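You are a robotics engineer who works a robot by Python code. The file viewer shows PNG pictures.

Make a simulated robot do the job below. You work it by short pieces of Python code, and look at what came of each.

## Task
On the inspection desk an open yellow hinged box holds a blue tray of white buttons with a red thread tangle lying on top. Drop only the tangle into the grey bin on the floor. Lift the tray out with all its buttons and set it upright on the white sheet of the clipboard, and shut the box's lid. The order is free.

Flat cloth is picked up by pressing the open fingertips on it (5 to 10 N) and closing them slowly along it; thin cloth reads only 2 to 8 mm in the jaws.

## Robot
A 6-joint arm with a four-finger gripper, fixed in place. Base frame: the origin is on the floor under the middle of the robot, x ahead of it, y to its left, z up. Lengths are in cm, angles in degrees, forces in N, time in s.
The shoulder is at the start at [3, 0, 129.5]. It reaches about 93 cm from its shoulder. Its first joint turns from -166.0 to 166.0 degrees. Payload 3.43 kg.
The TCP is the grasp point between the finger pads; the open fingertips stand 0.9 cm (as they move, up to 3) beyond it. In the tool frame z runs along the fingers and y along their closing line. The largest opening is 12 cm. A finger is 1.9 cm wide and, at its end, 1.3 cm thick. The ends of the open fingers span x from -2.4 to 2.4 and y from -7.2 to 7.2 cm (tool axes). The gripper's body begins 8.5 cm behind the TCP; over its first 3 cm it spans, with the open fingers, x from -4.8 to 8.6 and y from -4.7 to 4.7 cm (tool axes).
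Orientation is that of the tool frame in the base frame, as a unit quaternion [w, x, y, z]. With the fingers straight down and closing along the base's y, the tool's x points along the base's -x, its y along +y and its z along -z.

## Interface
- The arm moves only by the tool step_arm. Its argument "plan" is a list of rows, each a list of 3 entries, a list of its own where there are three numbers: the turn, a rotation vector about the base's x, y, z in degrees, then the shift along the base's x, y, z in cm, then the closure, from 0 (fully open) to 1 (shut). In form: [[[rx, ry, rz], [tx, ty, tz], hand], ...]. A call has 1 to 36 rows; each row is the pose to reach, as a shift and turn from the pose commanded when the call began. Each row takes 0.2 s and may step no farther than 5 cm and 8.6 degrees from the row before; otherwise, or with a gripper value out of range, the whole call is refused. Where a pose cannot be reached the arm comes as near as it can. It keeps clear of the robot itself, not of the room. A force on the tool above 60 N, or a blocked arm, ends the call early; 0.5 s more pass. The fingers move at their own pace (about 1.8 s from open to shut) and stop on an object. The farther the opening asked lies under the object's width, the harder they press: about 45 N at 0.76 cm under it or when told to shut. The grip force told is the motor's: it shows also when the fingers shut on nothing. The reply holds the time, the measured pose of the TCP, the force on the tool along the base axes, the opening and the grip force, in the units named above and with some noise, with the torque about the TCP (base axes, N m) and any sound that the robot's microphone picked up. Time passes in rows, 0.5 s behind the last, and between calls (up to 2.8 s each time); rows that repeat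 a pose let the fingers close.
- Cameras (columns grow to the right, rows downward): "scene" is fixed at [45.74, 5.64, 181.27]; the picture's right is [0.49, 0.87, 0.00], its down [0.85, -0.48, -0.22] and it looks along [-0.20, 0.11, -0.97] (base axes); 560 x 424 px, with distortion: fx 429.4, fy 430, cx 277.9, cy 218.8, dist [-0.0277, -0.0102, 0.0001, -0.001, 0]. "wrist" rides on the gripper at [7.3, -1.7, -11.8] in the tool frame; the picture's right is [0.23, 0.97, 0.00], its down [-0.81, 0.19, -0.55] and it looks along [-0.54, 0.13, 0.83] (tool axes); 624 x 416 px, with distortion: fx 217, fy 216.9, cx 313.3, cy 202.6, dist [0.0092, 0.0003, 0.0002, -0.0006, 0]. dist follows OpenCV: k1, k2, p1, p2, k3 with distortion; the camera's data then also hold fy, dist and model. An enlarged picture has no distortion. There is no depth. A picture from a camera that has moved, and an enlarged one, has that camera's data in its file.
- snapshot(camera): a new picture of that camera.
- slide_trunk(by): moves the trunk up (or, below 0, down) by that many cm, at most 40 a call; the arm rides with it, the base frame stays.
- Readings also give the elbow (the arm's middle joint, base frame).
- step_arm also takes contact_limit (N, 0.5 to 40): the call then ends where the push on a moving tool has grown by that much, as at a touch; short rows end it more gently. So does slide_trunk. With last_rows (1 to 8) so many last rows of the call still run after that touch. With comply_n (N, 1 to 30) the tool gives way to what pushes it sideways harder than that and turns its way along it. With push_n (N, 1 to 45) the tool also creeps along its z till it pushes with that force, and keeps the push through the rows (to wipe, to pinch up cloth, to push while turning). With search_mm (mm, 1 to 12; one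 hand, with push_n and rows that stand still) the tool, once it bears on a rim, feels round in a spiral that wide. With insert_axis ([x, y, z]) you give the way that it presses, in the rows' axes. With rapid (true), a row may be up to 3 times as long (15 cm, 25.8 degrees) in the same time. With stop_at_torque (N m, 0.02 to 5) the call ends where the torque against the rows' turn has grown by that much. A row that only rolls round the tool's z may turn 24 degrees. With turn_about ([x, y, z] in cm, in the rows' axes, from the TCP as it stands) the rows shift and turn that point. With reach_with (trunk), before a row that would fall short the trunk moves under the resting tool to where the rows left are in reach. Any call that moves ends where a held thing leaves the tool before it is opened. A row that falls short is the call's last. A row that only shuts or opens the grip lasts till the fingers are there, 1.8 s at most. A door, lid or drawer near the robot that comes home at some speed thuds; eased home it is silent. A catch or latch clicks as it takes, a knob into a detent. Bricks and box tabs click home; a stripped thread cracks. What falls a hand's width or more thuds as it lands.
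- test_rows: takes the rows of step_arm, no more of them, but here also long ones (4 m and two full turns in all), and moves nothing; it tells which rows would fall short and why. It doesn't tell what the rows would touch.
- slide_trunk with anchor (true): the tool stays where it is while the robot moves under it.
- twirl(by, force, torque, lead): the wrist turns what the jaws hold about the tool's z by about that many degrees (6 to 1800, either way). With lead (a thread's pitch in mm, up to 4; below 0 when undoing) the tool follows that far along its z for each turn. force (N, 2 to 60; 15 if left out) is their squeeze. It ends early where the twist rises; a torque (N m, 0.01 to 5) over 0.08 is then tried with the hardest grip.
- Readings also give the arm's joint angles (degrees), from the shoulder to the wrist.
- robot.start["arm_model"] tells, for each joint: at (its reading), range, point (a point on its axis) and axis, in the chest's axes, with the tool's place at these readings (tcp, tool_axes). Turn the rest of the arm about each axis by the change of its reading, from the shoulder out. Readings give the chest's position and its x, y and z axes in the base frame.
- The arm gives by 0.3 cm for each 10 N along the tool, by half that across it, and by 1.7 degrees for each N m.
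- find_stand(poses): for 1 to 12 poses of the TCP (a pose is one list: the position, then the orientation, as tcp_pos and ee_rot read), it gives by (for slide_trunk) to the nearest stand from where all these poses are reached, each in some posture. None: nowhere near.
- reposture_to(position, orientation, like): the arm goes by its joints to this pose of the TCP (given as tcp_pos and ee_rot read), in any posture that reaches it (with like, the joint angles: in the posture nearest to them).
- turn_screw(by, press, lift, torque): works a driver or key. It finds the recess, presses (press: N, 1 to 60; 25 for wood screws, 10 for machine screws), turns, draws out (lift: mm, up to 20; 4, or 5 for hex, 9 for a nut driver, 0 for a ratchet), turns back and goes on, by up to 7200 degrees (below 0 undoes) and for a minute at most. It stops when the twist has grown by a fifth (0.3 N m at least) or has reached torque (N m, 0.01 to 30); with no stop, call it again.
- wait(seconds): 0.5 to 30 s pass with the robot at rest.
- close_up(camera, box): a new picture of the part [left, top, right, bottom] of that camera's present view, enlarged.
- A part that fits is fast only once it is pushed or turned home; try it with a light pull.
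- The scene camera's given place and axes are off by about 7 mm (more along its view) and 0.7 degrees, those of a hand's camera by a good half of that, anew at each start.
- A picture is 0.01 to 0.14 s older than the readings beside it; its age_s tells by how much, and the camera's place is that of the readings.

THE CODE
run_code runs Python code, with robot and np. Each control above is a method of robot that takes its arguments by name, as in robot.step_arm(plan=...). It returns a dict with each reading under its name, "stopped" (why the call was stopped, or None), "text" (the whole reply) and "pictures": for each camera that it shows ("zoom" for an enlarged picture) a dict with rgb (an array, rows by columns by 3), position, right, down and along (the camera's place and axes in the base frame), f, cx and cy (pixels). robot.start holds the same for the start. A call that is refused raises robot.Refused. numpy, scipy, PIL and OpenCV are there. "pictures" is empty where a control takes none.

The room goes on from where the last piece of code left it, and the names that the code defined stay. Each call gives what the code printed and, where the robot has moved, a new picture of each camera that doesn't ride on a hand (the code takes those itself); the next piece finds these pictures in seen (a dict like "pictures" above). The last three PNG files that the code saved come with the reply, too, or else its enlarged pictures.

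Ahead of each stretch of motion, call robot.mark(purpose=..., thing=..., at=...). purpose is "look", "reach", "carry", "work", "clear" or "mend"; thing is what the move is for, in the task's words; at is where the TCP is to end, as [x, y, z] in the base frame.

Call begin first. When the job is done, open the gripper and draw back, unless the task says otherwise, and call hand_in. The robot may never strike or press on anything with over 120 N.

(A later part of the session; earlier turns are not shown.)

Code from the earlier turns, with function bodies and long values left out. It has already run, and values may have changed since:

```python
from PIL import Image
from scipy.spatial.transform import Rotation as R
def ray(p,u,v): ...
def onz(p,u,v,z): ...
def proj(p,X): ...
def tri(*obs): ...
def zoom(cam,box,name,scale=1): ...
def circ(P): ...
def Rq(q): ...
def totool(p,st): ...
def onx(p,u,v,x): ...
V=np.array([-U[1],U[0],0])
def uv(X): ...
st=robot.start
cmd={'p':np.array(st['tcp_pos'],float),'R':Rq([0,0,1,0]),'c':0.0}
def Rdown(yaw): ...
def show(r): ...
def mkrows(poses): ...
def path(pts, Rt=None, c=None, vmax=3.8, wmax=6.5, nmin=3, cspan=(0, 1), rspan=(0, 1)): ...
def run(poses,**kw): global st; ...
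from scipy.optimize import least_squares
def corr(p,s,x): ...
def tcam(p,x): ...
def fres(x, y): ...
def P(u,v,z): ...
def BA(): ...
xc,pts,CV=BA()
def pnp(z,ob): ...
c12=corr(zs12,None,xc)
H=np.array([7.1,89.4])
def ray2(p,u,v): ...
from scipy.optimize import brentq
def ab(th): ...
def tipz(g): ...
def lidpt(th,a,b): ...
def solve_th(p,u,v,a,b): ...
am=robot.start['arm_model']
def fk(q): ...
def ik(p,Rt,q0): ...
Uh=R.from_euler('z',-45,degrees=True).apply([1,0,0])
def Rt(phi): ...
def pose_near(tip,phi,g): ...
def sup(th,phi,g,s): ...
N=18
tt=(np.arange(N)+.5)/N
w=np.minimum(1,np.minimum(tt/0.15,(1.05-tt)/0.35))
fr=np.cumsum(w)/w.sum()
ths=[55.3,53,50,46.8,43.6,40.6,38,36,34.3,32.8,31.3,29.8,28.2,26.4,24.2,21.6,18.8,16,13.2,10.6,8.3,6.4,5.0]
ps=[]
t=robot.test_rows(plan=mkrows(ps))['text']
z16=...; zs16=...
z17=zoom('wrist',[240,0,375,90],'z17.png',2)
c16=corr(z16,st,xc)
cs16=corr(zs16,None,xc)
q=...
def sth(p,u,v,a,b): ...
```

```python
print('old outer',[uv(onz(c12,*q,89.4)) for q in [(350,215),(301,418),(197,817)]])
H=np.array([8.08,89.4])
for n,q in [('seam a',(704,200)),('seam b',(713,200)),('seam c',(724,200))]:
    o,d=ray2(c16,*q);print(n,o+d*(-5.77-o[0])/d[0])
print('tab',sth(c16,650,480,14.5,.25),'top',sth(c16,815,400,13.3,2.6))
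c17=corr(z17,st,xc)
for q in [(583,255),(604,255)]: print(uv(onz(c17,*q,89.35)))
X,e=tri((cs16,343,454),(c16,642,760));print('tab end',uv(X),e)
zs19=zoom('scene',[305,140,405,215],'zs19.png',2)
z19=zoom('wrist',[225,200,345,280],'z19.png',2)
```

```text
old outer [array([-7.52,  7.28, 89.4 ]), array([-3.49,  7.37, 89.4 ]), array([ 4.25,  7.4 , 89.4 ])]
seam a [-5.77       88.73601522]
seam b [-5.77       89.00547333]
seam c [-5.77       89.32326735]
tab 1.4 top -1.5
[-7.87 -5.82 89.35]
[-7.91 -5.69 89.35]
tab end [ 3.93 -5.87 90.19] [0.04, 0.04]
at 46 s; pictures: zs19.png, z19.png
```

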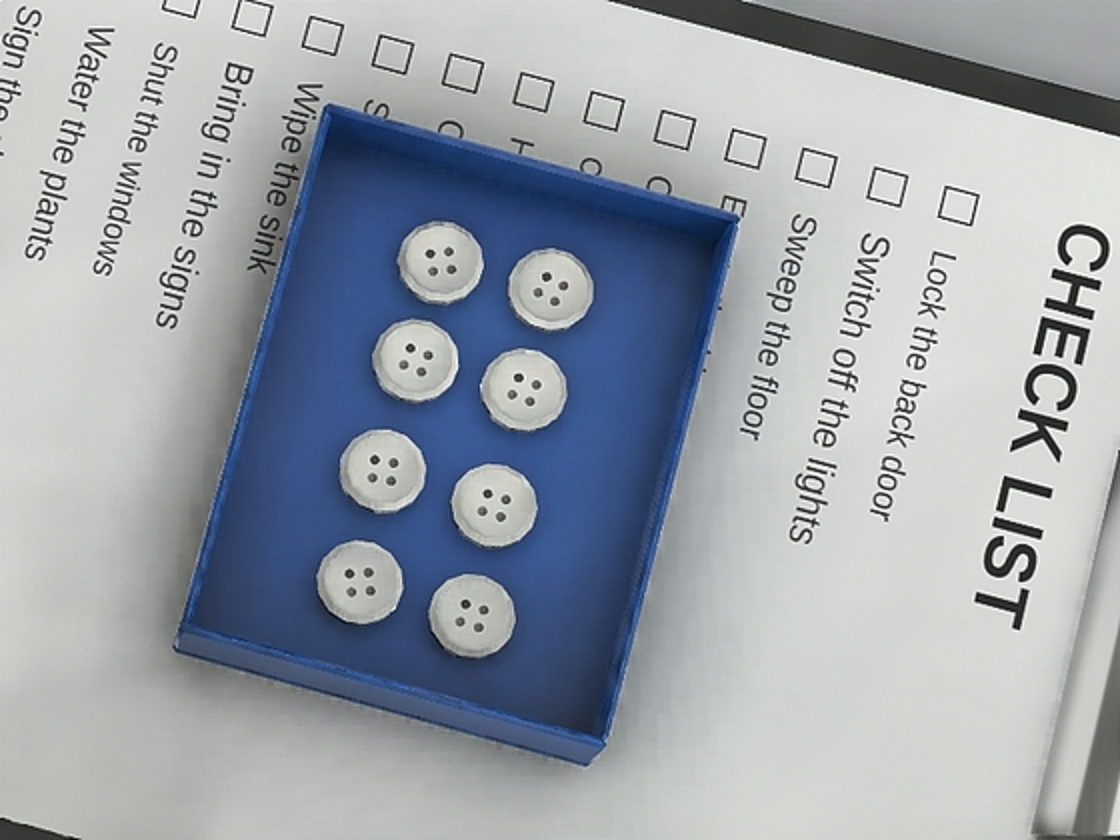

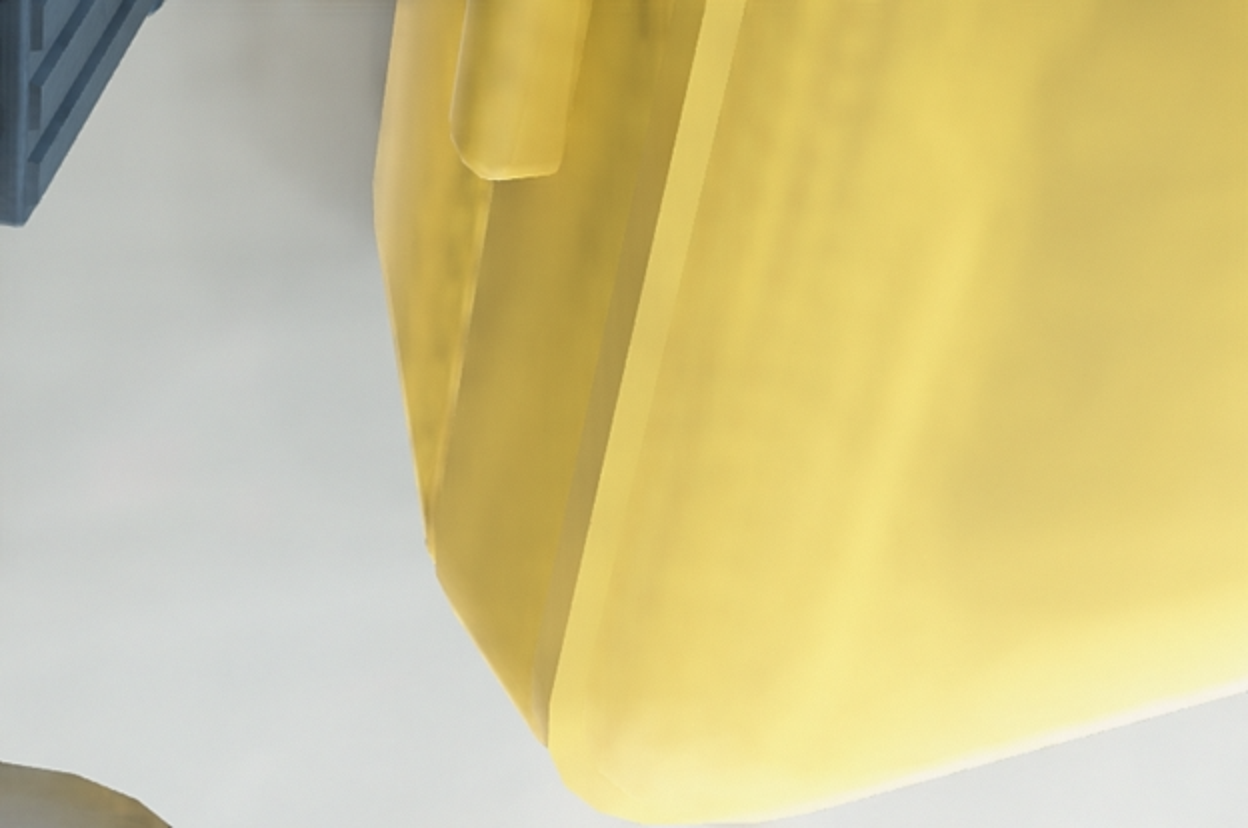

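```python
ep=cmd['p']+np.array([0,0,14.0])-0.5*V
ps=path([ep],c=0.0,vmax=3.5)
q=np.array(st['joint angles'])
for po in ps: q=ik(po[0],po[1],q);print(q.round(0))
t=robot.test_rows(plan=mkrows(ps))['text'];print(t)
if 'every row' in t:
    robot.mark(purpose='clear',thing="box's lid",at=[float(a) for a in ep])
    r=run(ps)
    W20=robot.snapshot(camera='wrist')['pictures']['wrist']
    Image.fromarray(W20['rgb']).resize((1248,832),Image.BICUBIC).save('w20.png')
    zs20=zoom('scene',[150,100,560,424],'zs20.png',2)
```

```text
[ -3.  51.   0. 135. 144.  32. -97.]
[ -3.  45.  -0. 137. 141.  29. -93.]
[ -3.  39.   0. 139. 135.  26. -87.]
[ -2.  33.  -0. 140. 126.  22. -77.]
[ -2.  27.   0. 141. 114.  20. -65.]
[ -2.  25.   0. 141. 110.  19. -60.]
every row is in reach
{'stopped': None, 'clock': 47.3, 'tcp_pos': [40.79, 8.88, 106.87], 'ee_rot': [0.091, 0.372, 0.899, 0.214], 'wrist_force': [0.1, -0.3, -0.4], 'torque': [0.01, 0.0, 0.04], 'finger_gap': 11.89, 'finger_force': 0.0, 'joint angles': [-1.9, 25.4, 0.0, 141.1, 110.7, 19.1, -61.7]}
["joints allow a turn about the tool's z of: [230.0, -110.0]"]
at 47 s; pictures: scene, w20.png, zs20.png
```

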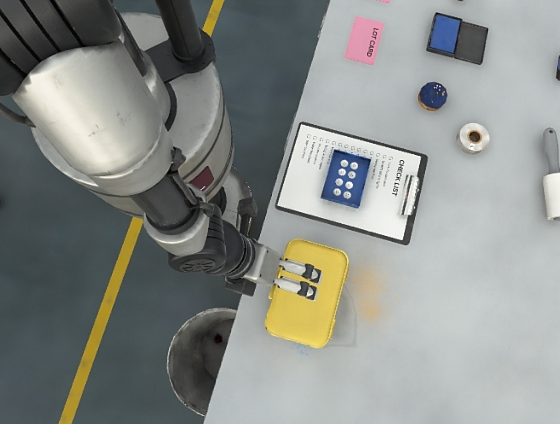

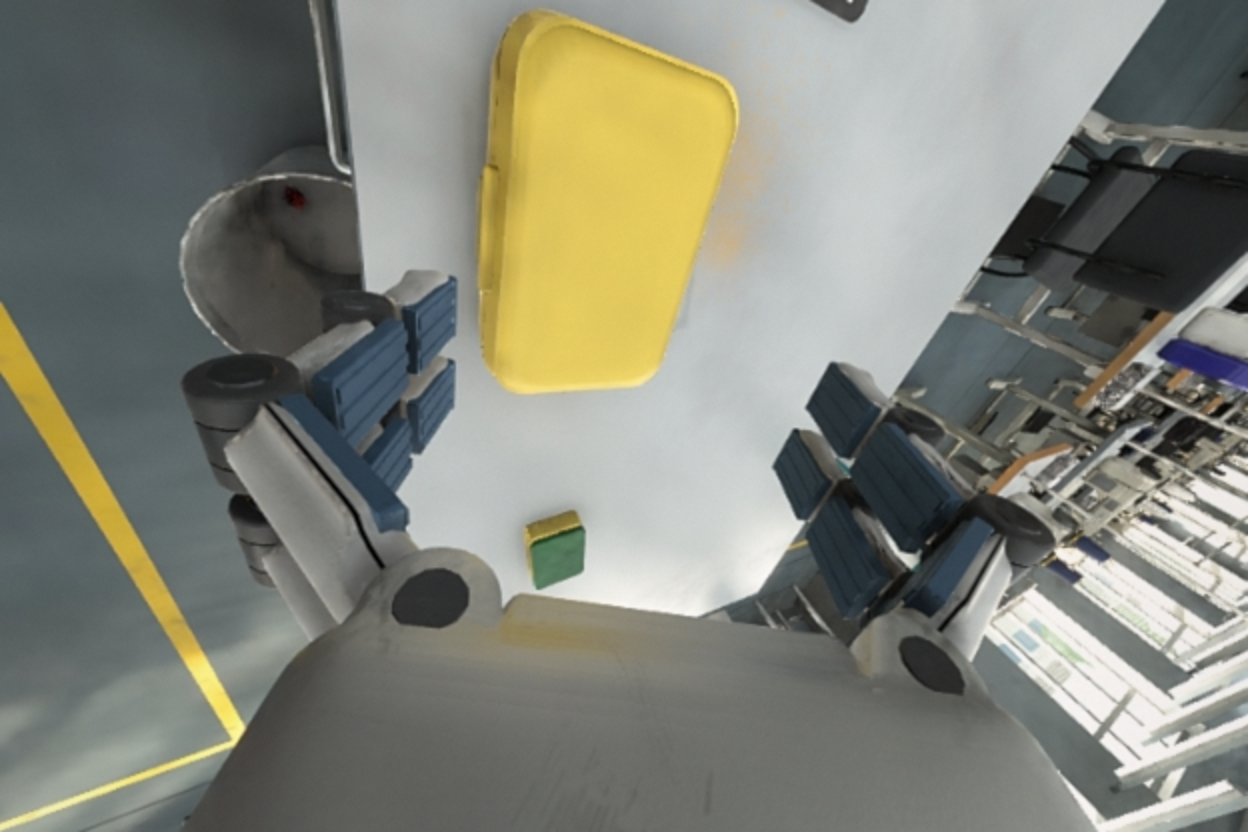

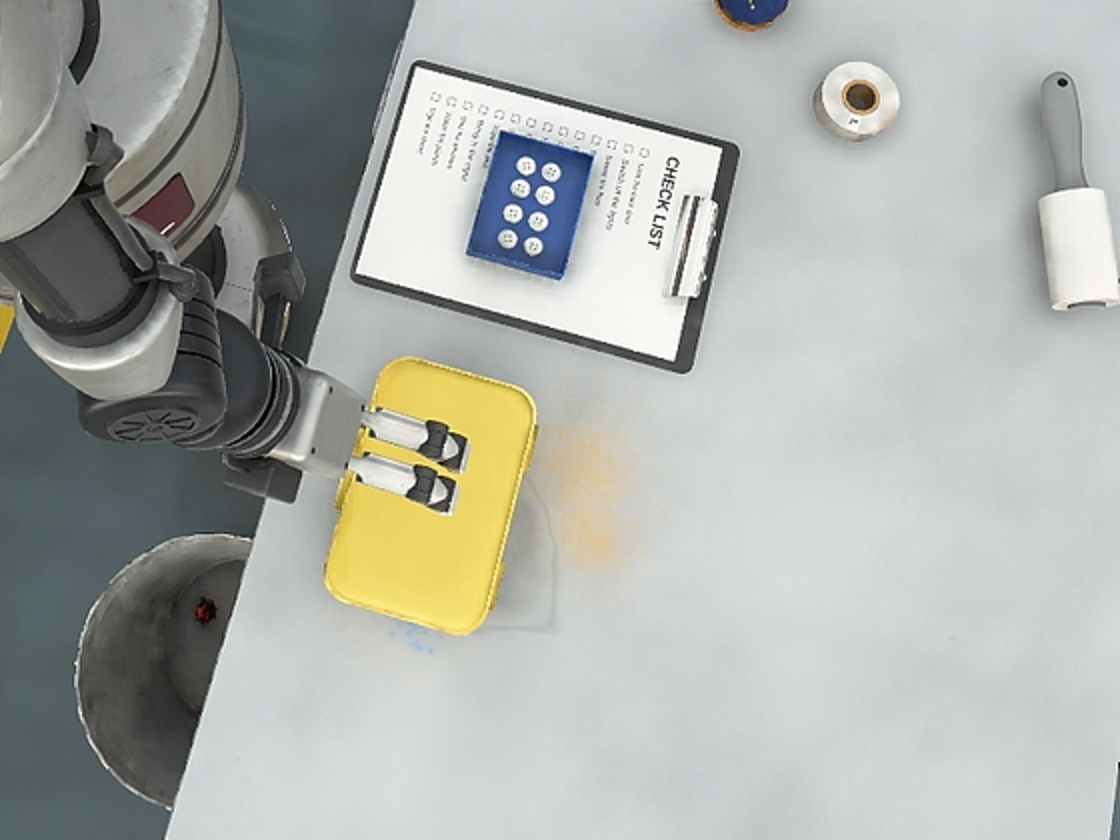

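Request:
hand_in()

```text
Handed in.
```

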